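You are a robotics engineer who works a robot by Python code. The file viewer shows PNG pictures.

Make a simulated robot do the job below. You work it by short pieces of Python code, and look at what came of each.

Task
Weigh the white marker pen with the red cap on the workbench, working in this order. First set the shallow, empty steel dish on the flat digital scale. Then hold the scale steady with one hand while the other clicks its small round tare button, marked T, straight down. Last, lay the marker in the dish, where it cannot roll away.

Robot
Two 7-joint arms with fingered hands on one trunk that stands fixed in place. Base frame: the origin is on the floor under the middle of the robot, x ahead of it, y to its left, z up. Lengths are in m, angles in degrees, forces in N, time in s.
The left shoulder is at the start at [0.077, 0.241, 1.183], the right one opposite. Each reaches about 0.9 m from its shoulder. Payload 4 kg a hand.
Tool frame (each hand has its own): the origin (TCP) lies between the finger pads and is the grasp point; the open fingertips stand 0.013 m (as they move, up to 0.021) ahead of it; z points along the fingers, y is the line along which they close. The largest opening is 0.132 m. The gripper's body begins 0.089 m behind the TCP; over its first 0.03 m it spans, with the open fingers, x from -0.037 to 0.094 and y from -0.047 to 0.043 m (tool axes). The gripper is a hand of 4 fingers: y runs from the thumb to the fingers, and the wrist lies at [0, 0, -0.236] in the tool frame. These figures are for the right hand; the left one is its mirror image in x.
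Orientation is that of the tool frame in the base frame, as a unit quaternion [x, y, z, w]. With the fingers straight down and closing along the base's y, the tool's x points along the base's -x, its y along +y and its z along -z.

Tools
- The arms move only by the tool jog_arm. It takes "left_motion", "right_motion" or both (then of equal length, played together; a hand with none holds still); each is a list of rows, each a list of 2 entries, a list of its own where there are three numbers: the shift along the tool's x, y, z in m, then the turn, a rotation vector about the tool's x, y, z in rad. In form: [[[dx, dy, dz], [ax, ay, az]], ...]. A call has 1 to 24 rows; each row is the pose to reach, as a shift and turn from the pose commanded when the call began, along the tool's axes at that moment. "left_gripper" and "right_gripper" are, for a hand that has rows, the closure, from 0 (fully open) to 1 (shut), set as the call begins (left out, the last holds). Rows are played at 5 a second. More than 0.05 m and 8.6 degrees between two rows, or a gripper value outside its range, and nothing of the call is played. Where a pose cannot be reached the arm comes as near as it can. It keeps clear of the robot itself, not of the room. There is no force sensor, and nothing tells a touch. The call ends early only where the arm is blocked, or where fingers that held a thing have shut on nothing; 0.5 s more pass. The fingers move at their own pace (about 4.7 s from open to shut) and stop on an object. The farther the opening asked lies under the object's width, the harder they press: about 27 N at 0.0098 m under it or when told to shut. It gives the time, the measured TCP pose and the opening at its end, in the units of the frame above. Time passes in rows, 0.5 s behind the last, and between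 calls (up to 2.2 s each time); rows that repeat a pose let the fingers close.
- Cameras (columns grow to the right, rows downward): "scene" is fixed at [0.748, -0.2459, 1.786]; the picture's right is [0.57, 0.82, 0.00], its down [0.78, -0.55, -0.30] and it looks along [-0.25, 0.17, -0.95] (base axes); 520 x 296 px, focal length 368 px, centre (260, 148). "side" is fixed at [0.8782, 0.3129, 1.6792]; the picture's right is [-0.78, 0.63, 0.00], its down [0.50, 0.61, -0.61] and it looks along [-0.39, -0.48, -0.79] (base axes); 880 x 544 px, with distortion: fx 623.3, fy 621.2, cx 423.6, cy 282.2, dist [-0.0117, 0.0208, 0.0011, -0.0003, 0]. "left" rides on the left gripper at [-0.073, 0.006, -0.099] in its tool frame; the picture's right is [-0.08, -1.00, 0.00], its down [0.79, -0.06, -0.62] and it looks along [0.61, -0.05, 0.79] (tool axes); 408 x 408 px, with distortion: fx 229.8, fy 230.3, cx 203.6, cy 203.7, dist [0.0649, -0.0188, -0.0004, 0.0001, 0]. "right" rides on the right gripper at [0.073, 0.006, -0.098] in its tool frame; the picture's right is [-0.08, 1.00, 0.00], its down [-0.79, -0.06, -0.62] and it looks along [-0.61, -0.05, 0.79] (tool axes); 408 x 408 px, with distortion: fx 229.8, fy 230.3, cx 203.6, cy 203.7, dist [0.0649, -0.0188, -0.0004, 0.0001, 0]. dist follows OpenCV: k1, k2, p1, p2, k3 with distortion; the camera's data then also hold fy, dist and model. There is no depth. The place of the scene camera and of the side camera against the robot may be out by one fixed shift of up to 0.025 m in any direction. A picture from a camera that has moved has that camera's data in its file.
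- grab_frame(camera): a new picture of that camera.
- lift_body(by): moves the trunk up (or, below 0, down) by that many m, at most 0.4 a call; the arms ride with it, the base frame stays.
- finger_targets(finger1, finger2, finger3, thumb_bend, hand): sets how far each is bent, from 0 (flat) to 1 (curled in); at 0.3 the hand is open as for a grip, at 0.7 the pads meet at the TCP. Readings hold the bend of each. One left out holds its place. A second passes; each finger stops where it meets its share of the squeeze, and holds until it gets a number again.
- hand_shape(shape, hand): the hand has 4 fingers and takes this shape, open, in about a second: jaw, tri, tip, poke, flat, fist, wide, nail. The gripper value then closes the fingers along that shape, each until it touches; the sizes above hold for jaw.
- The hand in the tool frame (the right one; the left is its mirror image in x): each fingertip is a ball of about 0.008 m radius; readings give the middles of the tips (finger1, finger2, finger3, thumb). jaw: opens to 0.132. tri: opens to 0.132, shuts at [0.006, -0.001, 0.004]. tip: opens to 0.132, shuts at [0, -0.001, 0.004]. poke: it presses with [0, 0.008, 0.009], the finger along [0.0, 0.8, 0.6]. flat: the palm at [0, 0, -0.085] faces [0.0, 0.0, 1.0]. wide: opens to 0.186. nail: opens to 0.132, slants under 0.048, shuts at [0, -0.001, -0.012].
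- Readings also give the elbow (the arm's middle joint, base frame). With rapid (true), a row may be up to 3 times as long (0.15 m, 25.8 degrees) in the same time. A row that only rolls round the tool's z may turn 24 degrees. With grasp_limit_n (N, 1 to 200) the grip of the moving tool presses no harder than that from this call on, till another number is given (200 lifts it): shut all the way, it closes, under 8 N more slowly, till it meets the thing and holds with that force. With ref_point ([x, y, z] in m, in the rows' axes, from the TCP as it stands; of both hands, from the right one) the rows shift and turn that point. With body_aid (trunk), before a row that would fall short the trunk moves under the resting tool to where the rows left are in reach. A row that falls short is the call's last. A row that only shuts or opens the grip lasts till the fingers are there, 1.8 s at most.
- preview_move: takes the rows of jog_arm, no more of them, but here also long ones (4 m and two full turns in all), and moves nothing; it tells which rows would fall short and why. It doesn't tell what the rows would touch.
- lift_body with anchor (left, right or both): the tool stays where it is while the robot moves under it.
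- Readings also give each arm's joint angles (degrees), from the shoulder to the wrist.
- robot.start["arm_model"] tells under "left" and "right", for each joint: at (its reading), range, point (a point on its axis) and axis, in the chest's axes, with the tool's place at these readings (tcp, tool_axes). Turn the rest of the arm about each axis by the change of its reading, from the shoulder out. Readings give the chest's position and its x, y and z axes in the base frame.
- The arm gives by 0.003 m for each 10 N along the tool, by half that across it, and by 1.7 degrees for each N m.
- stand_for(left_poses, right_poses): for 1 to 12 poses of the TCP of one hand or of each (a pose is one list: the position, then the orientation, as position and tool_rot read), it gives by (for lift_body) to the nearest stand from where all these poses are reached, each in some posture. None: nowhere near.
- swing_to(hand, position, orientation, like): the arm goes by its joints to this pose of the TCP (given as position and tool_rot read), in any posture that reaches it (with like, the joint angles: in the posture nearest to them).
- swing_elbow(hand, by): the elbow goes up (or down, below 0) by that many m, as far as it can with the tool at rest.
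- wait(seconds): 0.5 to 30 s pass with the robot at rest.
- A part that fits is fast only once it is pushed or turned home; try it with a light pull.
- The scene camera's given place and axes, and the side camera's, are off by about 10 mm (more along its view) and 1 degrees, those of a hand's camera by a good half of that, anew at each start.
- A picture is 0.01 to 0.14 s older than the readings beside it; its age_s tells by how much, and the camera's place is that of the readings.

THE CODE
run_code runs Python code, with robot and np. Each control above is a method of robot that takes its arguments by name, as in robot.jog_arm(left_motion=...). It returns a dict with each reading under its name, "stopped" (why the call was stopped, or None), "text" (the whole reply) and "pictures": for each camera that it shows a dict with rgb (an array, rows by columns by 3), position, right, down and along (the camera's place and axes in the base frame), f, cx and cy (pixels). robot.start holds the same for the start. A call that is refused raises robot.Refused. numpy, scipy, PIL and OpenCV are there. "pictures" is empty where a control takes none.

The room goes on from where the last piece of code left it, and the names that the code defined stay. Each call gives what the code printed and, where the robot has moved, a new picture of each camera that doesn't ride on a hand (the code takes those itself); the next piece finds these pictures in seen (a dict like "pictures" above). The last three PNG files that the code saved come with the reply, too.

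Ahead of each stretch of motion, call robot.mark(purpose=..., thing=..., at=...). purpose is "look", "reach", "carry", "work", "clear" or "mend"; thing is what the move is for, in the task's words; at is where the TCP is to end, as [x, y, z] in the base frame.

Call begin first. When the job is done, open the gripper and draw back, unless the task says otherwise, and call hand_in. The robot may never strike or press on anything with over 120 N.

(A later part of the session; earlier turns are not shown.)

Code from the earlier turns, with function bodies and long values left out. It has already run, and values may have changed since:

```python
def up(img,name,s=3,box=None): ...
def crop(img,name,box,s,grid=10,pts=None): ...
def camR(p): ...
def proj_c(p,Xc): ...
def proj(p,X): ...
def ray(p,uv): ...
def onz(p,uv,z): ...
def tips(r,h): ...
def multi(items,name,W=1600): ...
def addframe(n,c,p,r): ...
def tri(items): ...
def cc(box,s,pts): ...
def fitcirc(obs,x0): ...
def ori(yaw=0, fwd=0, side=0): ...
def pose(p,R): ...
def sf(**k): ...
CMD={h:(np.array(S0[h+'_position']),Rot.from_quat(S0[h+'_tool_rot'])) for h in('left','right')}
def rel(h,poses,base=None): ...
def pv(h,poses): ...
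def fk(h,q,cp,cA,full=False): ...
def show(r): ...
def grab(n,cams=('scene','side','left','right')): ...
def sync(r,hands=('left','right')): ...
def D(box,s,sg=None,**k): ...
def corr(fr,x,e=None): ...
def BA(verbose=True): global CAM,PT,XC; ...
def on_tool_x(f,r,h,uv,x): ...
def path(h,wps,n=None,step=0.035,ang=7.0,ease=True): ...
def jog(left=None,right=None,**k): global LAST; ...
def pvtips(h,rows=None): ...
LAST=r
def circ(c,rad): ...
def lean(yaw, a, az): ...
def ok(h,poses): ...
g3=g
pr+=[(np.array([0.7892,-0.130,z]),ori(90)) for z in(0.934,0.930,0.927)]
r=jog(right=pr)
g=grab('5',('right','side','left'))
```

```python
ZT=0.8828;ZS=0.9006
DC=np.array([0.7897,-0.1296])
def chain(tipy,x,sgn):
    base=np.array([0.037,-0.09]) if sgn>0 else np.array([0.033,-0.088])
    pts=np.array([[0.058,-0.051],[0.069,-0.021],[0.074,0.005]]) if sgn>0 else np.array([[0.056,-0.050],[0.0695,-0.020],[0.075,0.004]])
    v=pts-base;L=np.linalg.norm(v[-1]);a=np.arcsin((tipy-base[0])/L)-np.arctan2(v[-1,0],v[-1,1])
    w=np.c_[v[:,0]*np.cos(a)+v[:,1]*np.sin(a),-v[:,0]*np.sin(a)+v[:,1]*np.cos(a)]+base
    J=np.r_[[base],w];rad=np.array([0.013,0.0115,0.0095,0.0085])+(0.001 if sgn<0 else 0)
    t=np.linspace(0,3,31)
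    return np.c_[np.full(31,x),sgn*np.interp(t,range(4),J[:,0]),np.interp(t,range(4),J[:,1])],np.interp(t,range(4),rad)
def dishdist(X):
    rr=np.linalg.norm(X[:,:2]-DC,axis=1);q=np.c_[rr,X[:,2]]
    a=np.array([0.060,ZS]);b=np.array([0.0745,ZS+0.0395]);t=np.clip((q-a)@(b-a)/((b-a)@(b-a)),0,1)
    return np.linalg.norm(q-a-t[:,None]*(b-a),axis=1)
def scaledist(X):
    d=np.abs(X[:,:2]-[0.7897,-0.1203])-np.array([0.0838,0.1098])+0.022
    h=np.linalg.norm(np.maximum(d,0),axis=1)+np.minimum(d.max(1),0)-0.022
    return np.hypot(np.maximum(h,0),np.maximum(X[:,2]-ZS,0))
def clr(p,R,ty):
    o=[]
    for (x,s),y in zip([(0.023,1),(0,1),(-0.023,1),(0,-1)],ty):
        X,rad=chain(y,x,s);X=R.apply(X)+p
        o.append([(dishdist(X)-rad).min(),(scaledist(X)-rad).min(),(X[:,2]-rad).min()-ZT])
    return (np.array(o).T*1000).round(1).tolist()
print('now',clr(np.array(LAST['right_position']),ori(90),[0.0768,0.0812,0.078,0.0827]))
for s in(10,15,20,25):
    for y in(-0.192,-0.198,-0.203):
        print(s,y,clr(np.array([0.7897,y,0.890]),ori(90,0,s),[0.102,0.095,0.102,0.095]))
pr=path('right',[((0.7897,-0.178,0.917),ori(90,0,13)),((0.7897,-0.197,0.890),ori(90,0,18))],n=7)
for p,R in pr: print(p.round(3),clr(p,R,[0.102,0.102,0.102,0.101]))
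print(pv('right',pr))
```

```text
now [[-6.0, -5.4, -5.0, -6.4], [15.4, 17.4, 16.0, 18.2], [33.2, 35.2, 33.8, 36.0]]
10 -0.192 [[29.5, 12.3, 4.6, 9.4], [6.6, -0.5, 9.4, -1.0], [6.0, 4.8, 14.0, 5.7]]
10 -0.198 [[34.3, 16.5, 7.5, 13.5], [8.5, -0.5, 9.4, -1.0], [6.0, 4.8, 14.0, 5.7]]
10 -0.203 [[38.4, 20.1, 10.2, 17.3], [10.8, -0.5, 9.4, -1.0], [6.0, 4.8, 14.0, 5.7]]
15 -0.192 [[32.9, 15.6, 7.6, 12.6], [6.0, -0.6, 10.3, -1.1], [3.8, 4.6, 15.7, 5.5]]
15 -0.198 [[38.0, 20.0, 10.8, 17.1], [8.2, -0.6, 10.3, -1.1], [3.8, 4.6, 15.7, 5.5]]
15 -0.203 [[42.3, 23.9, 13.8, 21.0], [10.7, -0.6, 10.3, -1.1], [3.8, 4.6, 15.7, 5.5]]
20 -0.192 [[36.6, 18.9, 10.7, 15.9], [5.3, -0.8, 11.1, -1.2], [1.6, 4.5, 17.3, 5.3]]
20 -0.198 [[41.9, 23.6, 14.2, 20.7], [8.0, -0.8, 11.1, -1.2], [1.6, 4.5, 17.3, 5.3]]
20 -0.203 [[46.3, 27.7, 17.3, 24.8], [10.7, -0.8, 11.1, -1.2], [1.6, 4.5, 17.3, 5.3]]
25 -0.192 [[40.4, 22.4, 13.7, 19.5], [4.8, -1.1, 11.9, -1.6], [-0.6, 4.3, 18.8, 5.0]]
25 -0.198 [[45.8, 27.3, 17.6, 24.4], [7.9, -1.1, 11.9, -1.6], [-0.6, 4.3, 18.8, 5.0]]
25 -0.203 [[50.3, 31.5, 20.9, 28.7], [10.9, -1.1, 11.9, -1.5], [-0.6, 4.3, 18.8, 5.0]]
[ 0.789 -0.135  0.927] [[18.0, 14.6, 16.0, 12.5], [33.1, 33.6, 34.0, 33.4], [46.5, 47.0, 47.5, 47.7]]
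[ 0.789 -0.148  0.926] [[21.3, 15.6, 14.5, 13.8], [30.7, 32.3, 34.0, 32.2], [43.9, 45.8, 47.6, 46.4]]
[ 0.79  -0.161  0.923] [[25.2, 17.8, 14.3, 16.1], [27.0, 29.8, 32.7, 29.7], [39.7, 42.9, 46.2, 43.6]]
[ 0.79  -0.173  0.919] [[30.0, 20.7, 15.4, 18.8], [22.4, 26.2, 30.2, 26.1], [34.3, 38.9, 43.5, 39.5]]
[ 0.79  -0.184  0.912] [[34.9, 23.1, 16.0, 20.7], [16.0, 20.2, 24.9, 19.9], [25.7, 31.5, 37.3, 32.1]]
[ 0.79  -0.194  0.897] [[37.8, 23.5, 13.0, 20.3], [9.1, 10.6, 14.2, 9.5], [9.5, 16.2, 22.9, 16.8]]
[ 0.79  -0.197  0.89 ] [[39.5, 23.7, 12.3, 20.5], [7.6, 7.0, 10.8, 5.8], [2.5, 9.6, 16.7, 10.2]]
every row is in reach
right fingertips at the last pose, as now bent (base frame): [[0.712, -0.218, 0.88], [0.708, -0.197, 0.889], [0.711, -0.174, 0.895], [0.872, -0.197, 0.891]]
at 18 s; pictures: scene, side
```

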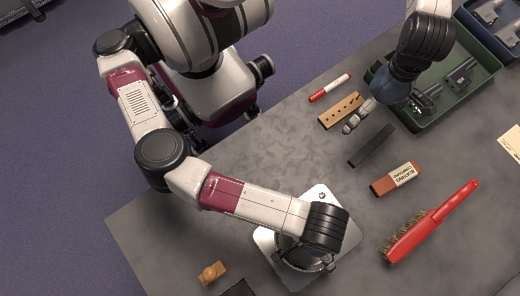

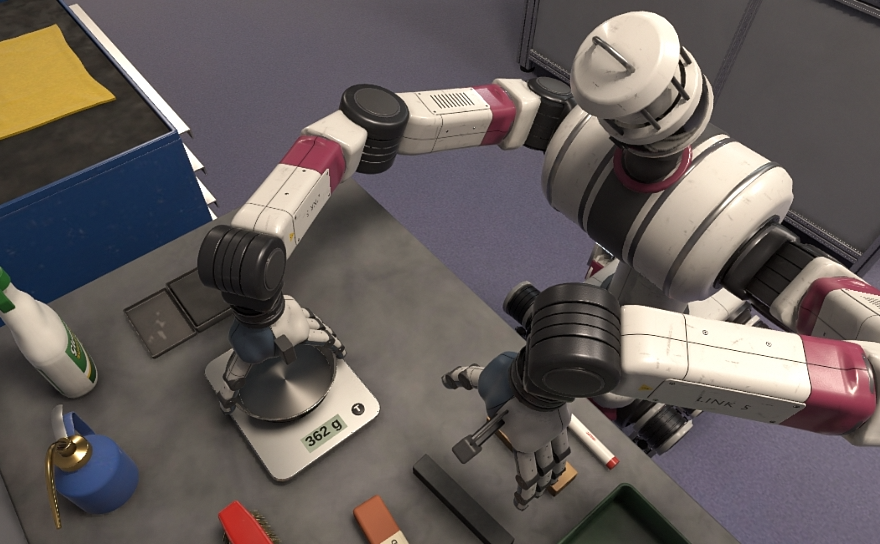

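```python
robot.mark(purpose='clear',thing='steel dish',at=[0.7892,-0.130,0.927])
r=jog(right=[CMD['right']],right_gripper=0.0);print(r['right_opening'],r['right_fingertips'])
if r['right_opening']>0.18:
    robot.mark(purpose='reach',thing='digital scale',at=[0.7897,-0.196,0.889])
    r=jog(right=path('right',[((0.7897,-0.178,0.917),ori(90,0,10)),((0.7897,-0.196,0.889),ori(90,0,13))],n=7),grasp_limit_n=10)
show(r)
g=grab('6');S6=LAST
crop(g['right'],'a.png',(0,0,408,408),3,20,proj(CAM['right6'],np.r_[circ((*DC,ZS+0.0393),0.0738),np.array(list(PT.values())),tips(r,'right')]));crop(g['side'],'b.png',(170,260,400,500),5,10,proj(CAM['side6'],tips(r,'right')))
print(tips(r,'right').round(4))
```

```text
right err mm [-0.4  1.1  0.1] deg [ 0.    0.   -0.16]
stopped None []
0.1857 [[0.0231, 0.1018, -0.0133], [0.0, 0.102, -0.0123], [-0.0229, 0.1026, -0.0123], [0.0005, -0.1024, -0.016]]
right err mm [ 1.5  0.6 -0.1] deg [-0.09 -0.07 -0.09]
stopped None []
stopped None t 21.1
left [0.6626, 0.1408, 1.0243] [0.003, 0.995, -0.097, 0.038] open 0.132 jaw [0.3, 0.3, 0.3, 0.3] q [169.6, 32.8, 65.9, 87.4, -49.3, -84.0, 137.8] elbow [0.417, 0.4049, 1.2108]
   tips [[-0.0231, 0.0745, 0.005], [-0.0001, 0.0733, 0.0047], [0.0232, 0.0738, 0.0049], [-0.0001, -0.076, 0.0038]]
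right [0.7912, -0.1954, 0.8889] [-0.702, 0.703, 0.079, 0.08] open 0.1857 wide [0.03, 0.02, 0.02, 0.0] q [136.8, 28.4, 87.1, 57.9, 108.8, 91.7, 30.9] elbow [0.5029, -0.3763, 1.0702]
   tips [[0.023, 0.1005, -0.0116], [0.0, 0.102, -0.0123], [-0.0223, 0.1017, -0.0134], [0.0005, -0.1024, -0.016]]
chest [0.1783, -0.0008, 1.0145] [0.8245, 0.0, -0.5658] [-0.026, 0.325]
[[ 0.6907 -0.2203  0.8949]
 [ 0.6892 -0.198   0.9008]
 [ 0.6895 -0.1765  0.9068]
 [ 0.8936 -0.1996  0.9045]]
at 21 s; pictures: scene, side, a.png, b.png
```

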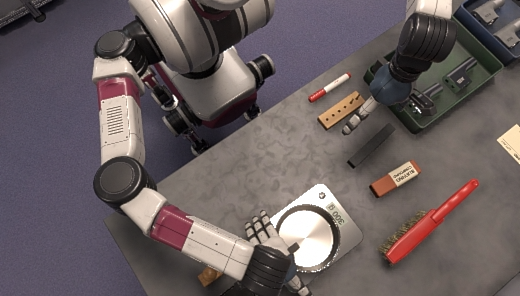

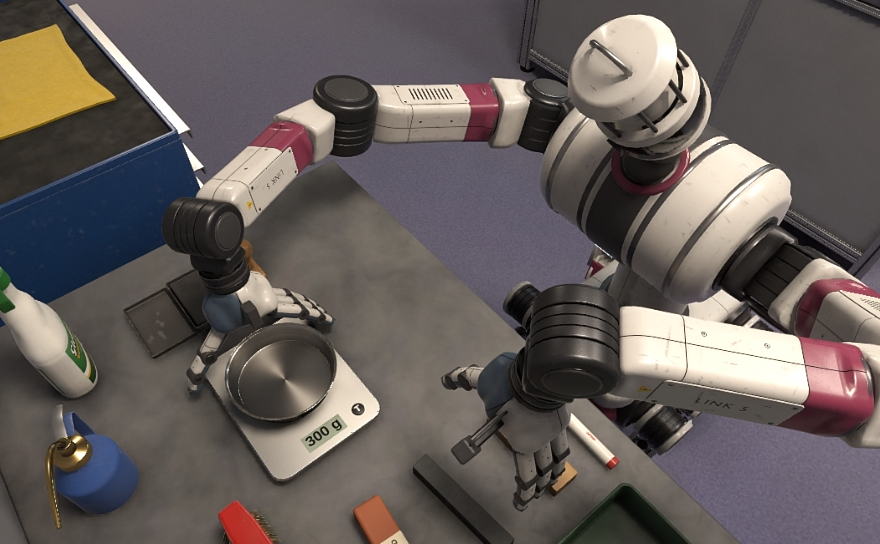

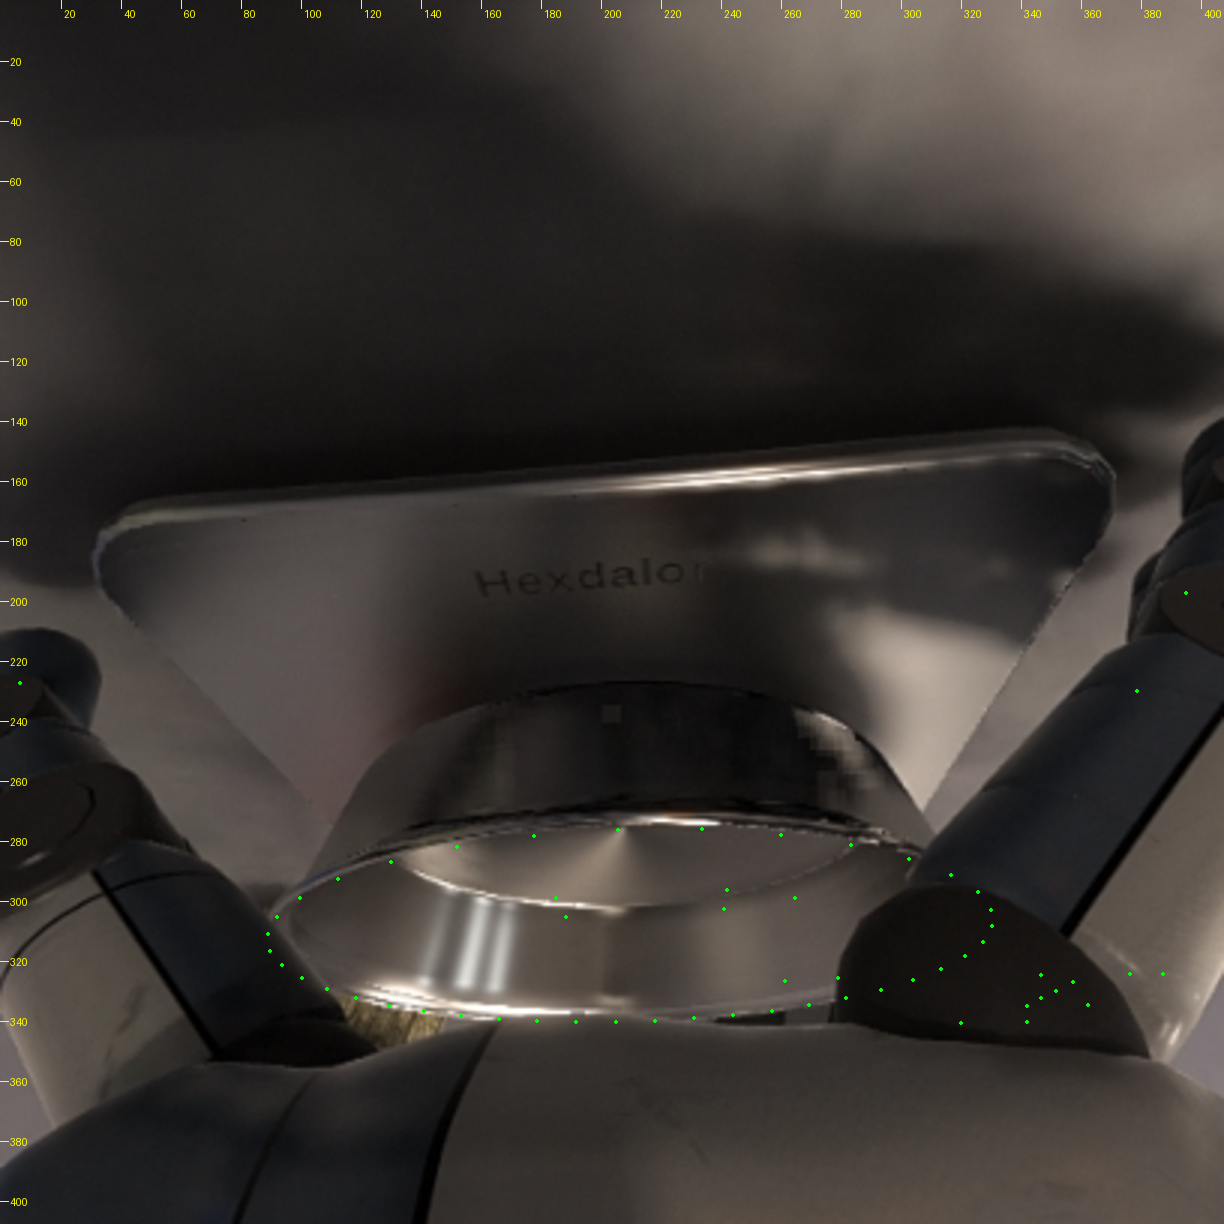

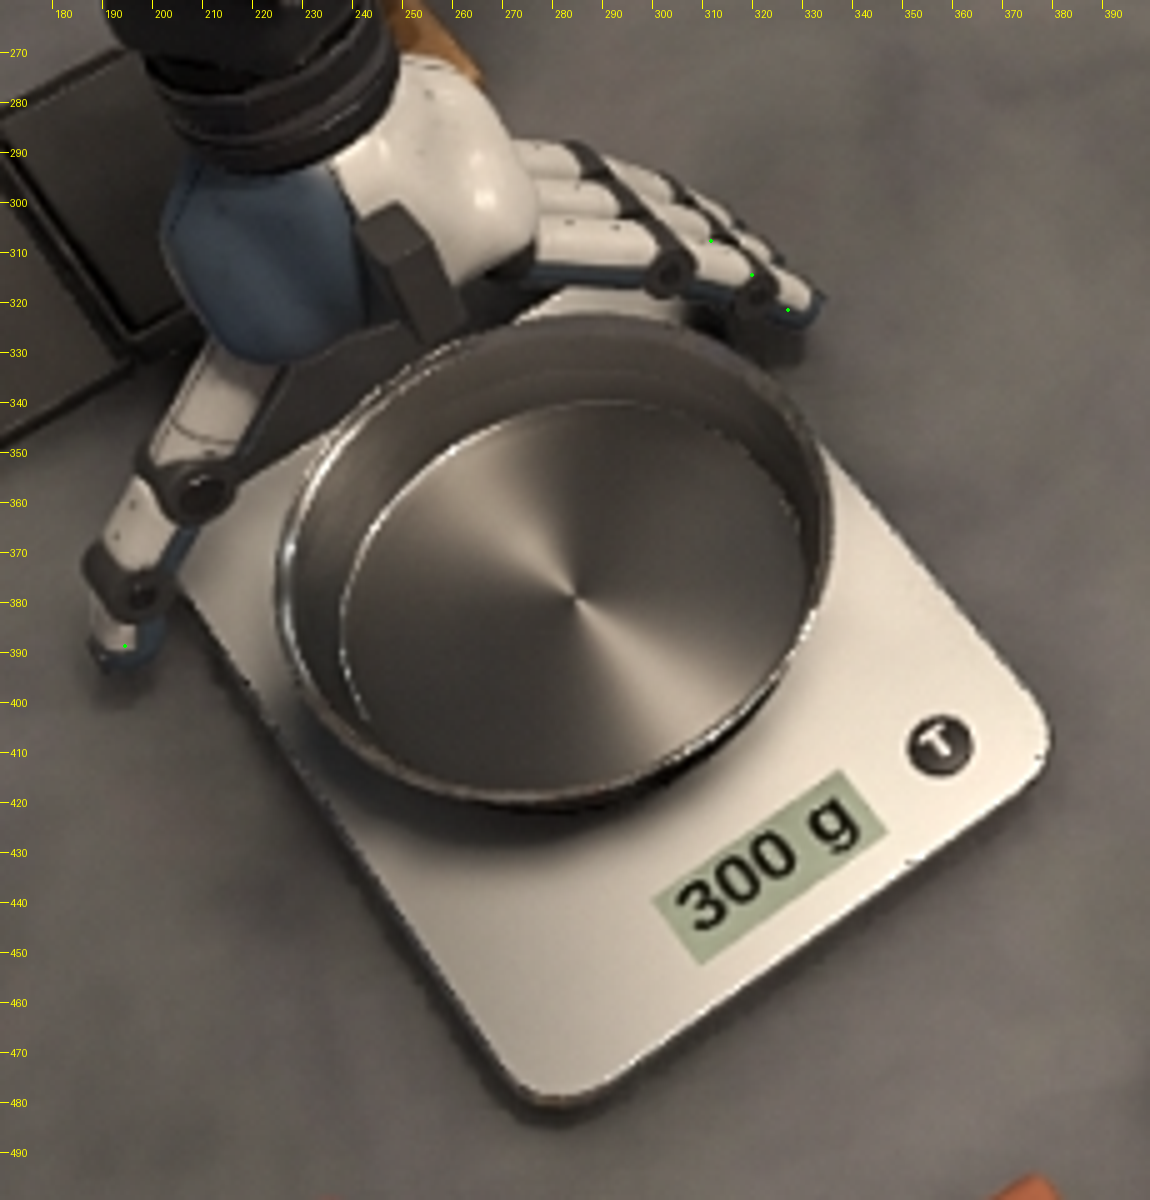

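```python
print(onz(CAM['right6'],cc((0,0),3,[(130,615),(300,790),(1060,595),(930,795)]),ZS).round(4))
robot.mark(purpose='work',thing='digital scale',at=[0.7897,-0.196,0.889])
r=robot.finger_targets(finger2=0.3,thumb_bend=0.3,hand='right');LAST=r;show(r)
print(tips(r,'right').round(4))
g6=g;g=grab('7')
multi([(g6['right'],(0,100,408,360),4,None),(g['right'],(0,100,408,360),4,None)],'a.png',1700);crop(g['side'],'b.png',(170,260,400,500),5,10)
```

```text
[[ 0.8681 -0.2114  0.9006]
 [ 0.8696 -0.1419  0.9006]
 [ 0.7097 -0.1996  0.9006]
 [ 0.7098 -0.1183  0.9006]]
stopped None t 22.4
left [0.6623, 0.1409, 1.0244] [0.003, 0.995, -0.097, 0.038] open 0.132 jaw [0.3, 0.3, 0.3, 0.3] q [169.5, 32.8, 65.9, 87.4, -49.3, -84.0, 137.8] elbow [0.4146, 0.4081, 1.2091]
   tips [[-0.0231, 0.0745, 0.005], [-0.0001, 0.0733, 0.0047], [0.0232, 0.0738, 0.0049], [-0.0001, -0.076, 0.0038]]
right [0.7904, -0.1965, 0.8911] [-0.702, 0.703, 0.075, 0.083] open 0.1797 fingers [0.03, 0.12, 0.02, 0.05] q [137.0, 28.5, 87.1, 58.1, 108.6, 91.5, 31.0] elbow [0.5028, -0.3802, 1.0702]
   tips [[0.023, 0.1005, -0.0116], [-0.0001, 0.0925, -0.0059], [-0.0223, 0.1017, -0.0134], [-0.0002, -0.0921, -0.0063]]
chest [0.1779, -0.0007, 1.0147] [0.825, 0.0, -0.5651] [-0.026, 0.325]
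[[ 0.6898 -0.2212  0.8962]
 [ 0.6978 -0.1975  0.8958]
 [ 0.6886 -0.1775  0.908 ]
 [ 0.8824 -0.198   0.8983]]
at 22 s; pictures: scene, side, b.png
```

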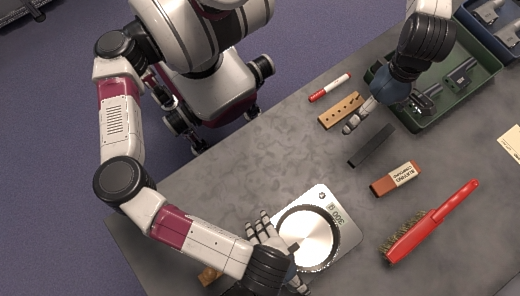

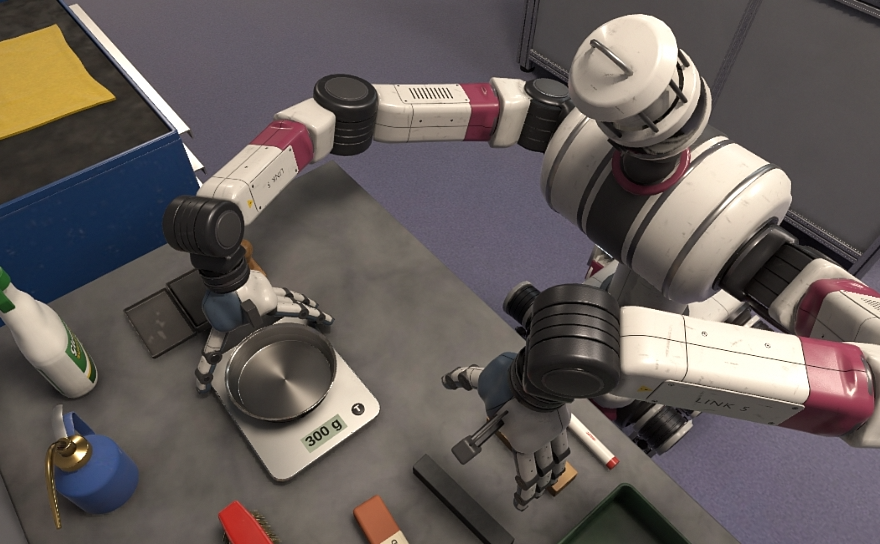

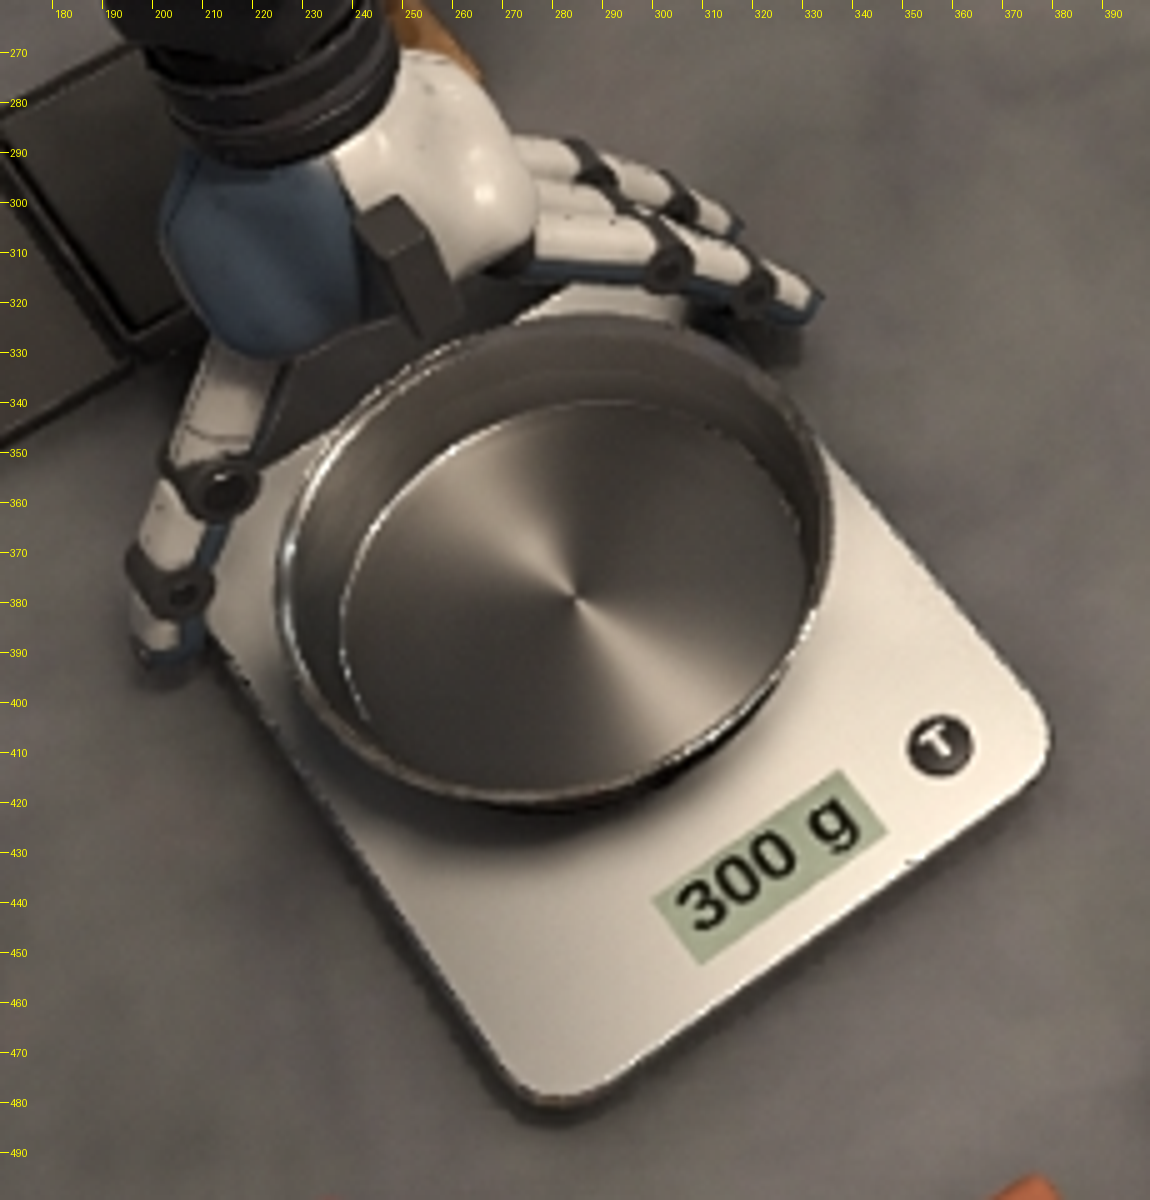

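```python
robot.mark(purpose='reach',thing='tare button',at=[0.7348,-0.043,0.914])
r=robot.hand_shape(shape='poke',hand='left');LAST=r;show(r)
g=grab('8');S8=LAST
crop(g['left'],'a.png',(0,0,408,408),3,20,proj(CAM['left8'],np.r_[tips(r,'left'),[PT['T']]]));crop(g['side'],'b.png',(430,320,620,520),5,10,proj(CAM['side8'],tips(r,'left')))
multi([(g6['right'],(0,100,408,360),3,None),(g['right'],(0,100,408,360),3,None)],'c.png',1300)
```

```text
stopped None t 24.0
left [0.6623, 0.141, 1.0246] [0.003, 0.995, -0.097, 0.038] open 0.0002 poke [0.81, 0.78, 0.8, 0.87] q [169.6, 32.8, 65.9, 87.4, -49.3, -84.0, 137.8] elbow [0.417, 0.4028, 1.2106]
   tips [[-0.0234, 0.008, -0.0301], [0.0005, 0.0121, -0.0278], [0.0228, 0.0092, -0.0288], [0.0001, -0.0005, 0.0039]]
right [0.7906, -0.1966, 0.8913] [-0.702, 0.703, 0.075, 0.083] open 0.1794 fingers [0.03, 0.11, 0.02, 0.06] q [137.0, 28.5, 87.1, 58.2, 108.6, 91.4, 31.0] elbow [0.5028, -0.3802, 1.0702]
   tips [[0.023, 0.1005, -0.0116], [0.0007, 0.0942, -0.0053], [-0.0223, 0.1017, -0.0134], [-0.0002, -0.0921, -0.0063]]
chest [0.178, -0.0007, 1.0146] [0.8248, 0.0, -0.5654] [-0.026, 0.325]
at 24 s; pictures: scene, side, a.png, b.png, c.png
```

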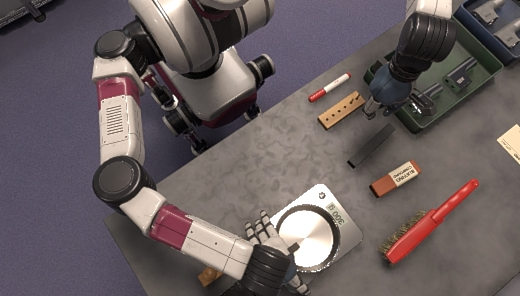

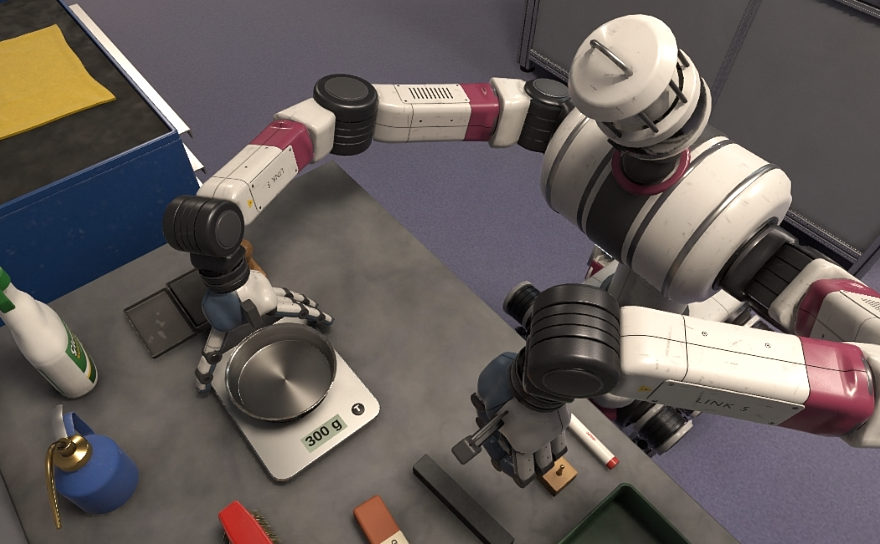

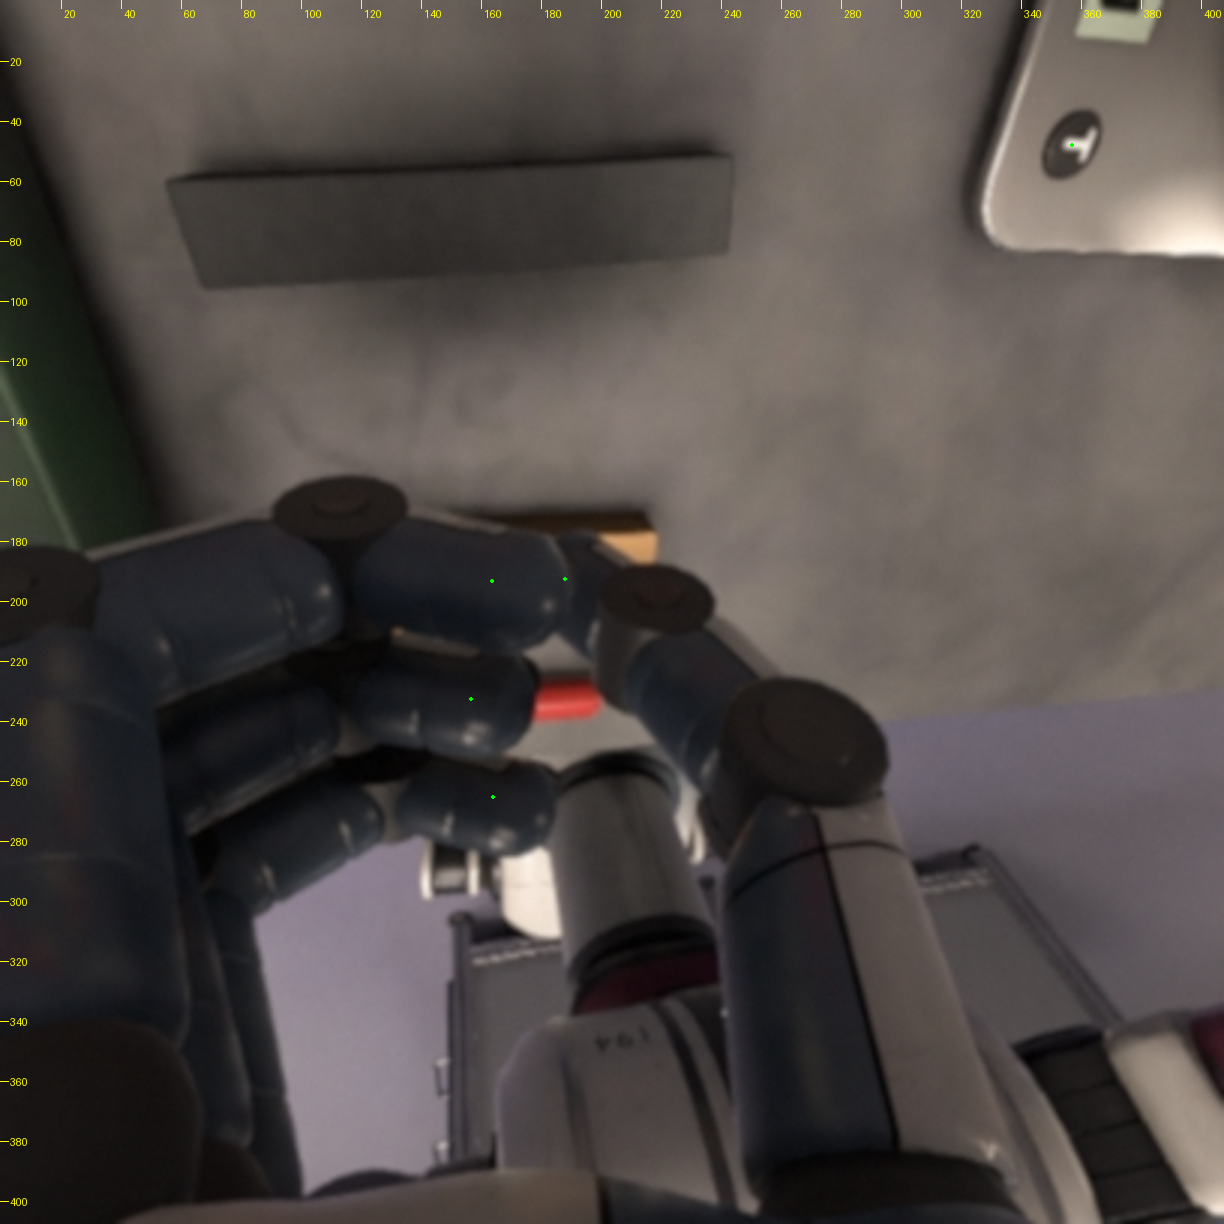

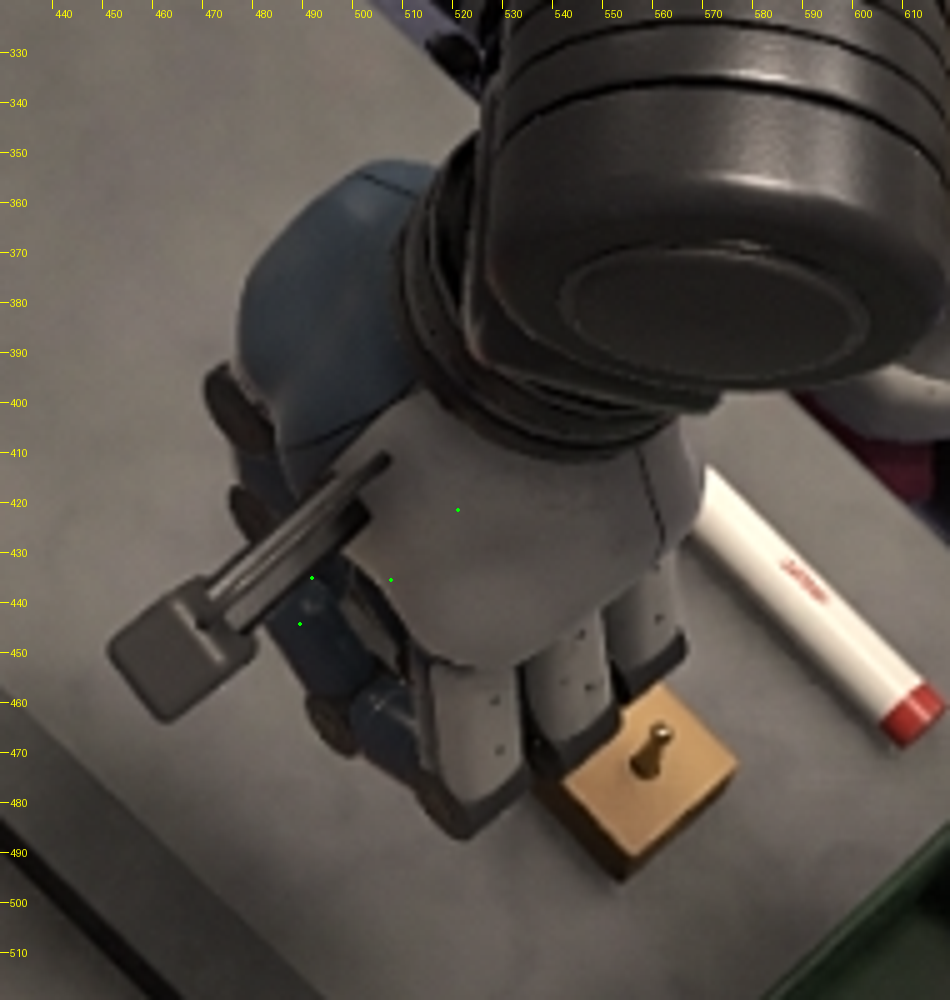

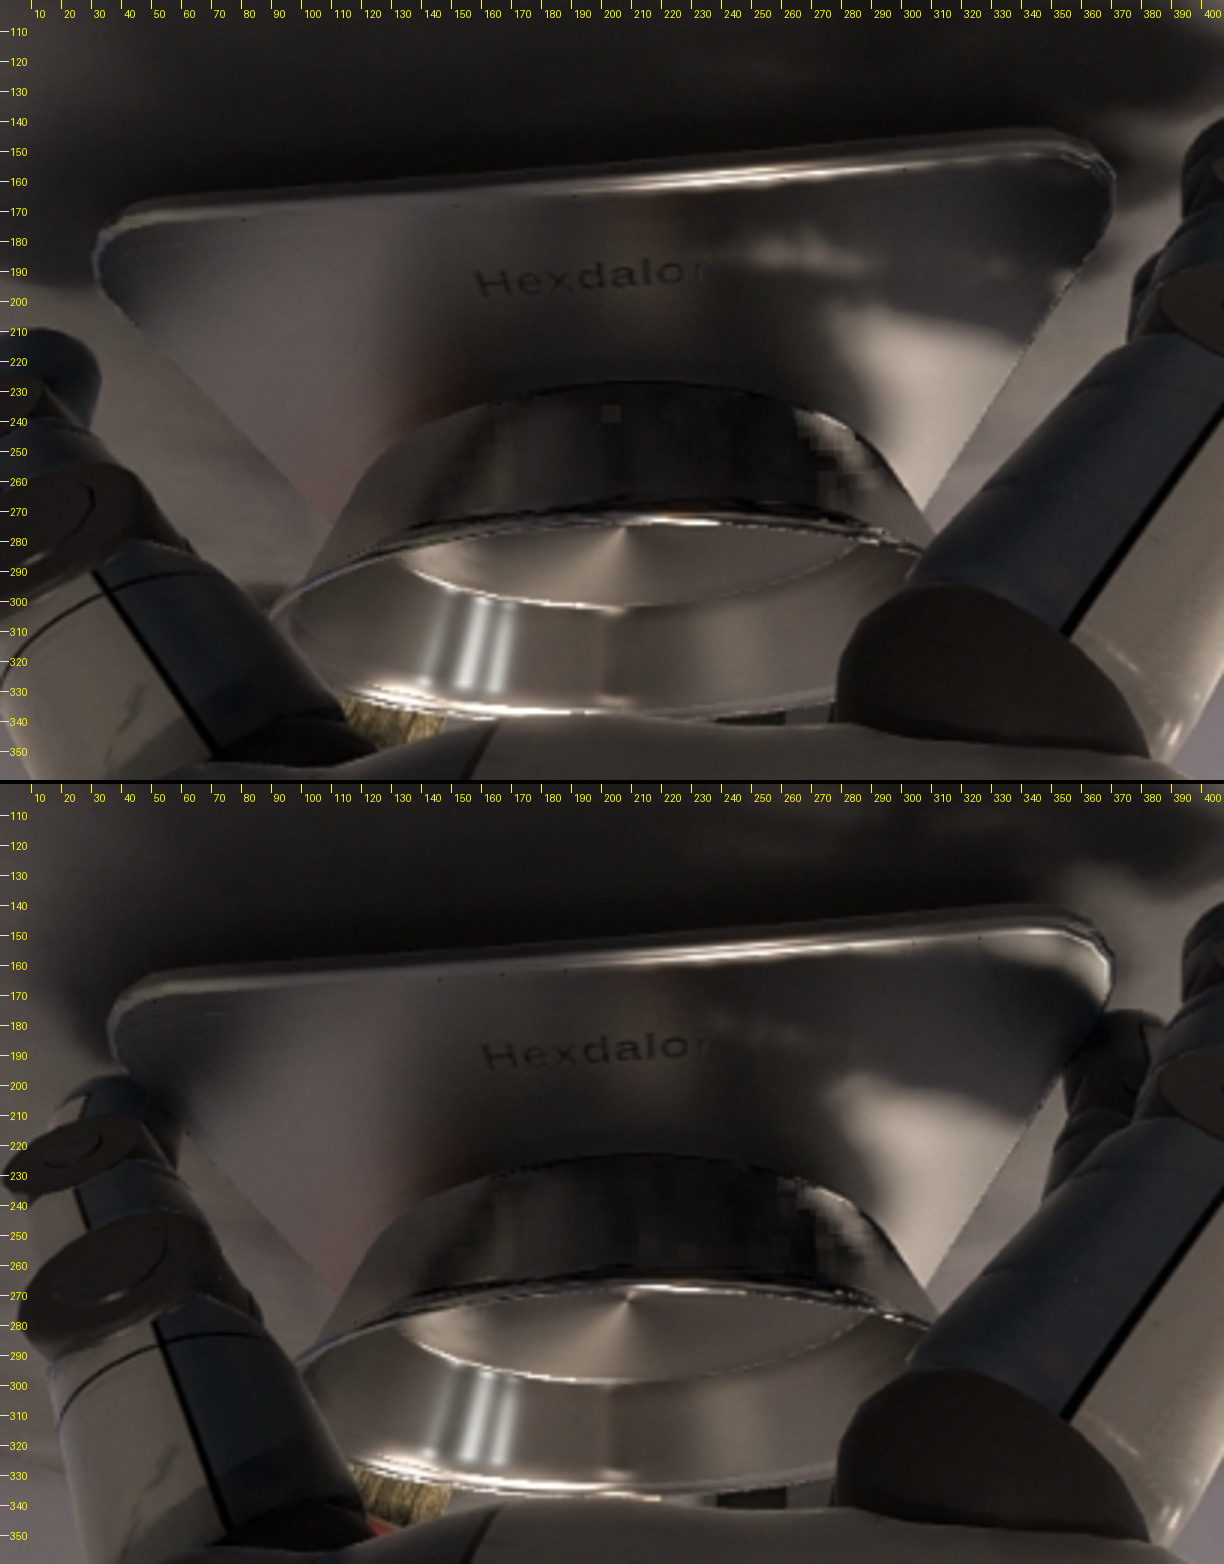

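```python
RP=lean(-35,9,-35);TIP=np.array([0.0001,-0.0005,0.0039])
def over(h): return np.array([0.7348,-0.0351,0.9005+0.009+h])-RP.apply(TIP)
pl=path('left',[(over(0.05)+[-0.008,0.016,0],RP),(over(0.018),RP)],n=9)
print(pv('left',pl+[(over(-0.008),RP)]))
r=jog(left=pl);show(r);print(tips(r,'left').round(4))
g=grab('9');S9=LAST
pp=np.r_[tips(r,'left')[3:],[PT['T'],PT['d1'],PT['d2'],PT['d3'],PT['d4']]]
crop(g['left'],'a.png',(0,0,408,408),3,20,proj(CAM['left9'],pp));multi([(g['side'],(290,340,420,470),6,proj(CAM['side9'],pp)),(g['scene'],(285,150,375,240),8,proj(CAM['scene9'],pp))],'b.png')
crop(g['right'],'c.png',(150,250,350,370),6,10,proj(CAM['right9'],pp))
```

```text
every row is in reach
left fingertips at the last pose, as now bent (base frame): [[0.755, -0.037, 0.938], [0.738, -0.022, 0.932], [0.718, -0.011, 0.93], [0.735, -0.035, 0.901]]
left err mm [-0.2  0.9 -0.1] deg [ 0.32  0.36 -0.12]
stopped None []
stopped None t 26.3
left [0.7345, -0.0335, 0.9313] [0.301, 0.951, -0.022, 0.071] open 0.0002 poke [0.81, 0.8, 0.81, 0.34] q [149.3, 4.0, 76.7, 63.2, -66.2, -83.6, 111.7] elbow [0.5103, 0.2334, 1.1428]
   tips [[-0.0229, 0.0108, -0.0331], [0.0004, 0.0111, -0.0334], [0.0226, 0.0107, -0.0328], [0.0003, 0.0002, 0.0043]]
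right [0.7904, -0.1968, 0.8915] [-0.702, 0.703, 0.075, 0.083] open 0.1794 fingers [0.03, 0.11, 0.02, 0.06] q [137.0, 28.6, 87.1, 58.2, 108.6, 91.4, 31.0] elbow [0.5006, -0.3787, 1.0698]
   tips [[0.023, 0.1005, -0.0116], [0.0005, 0.0934, -0.0065], [-0.0223, 0.1017, -0.0134], [-0.0002, -0.0921, -0.0063]]
chest [0.1778, -0.0006, 1.0149] [0.8253, -0.0001, -0.5647] [-0.026, 0.325]
[[ 0.7552 -0.0349  0.9674]
 [ 0.7365 -0.0214  0.9643]
 [ 0.7184 -0.0091  0.9604]
 [ 0.7349 -0.0335  0.927 ]]
at 26 s; pictures: scene, side, a.png, b.png, c.png
```

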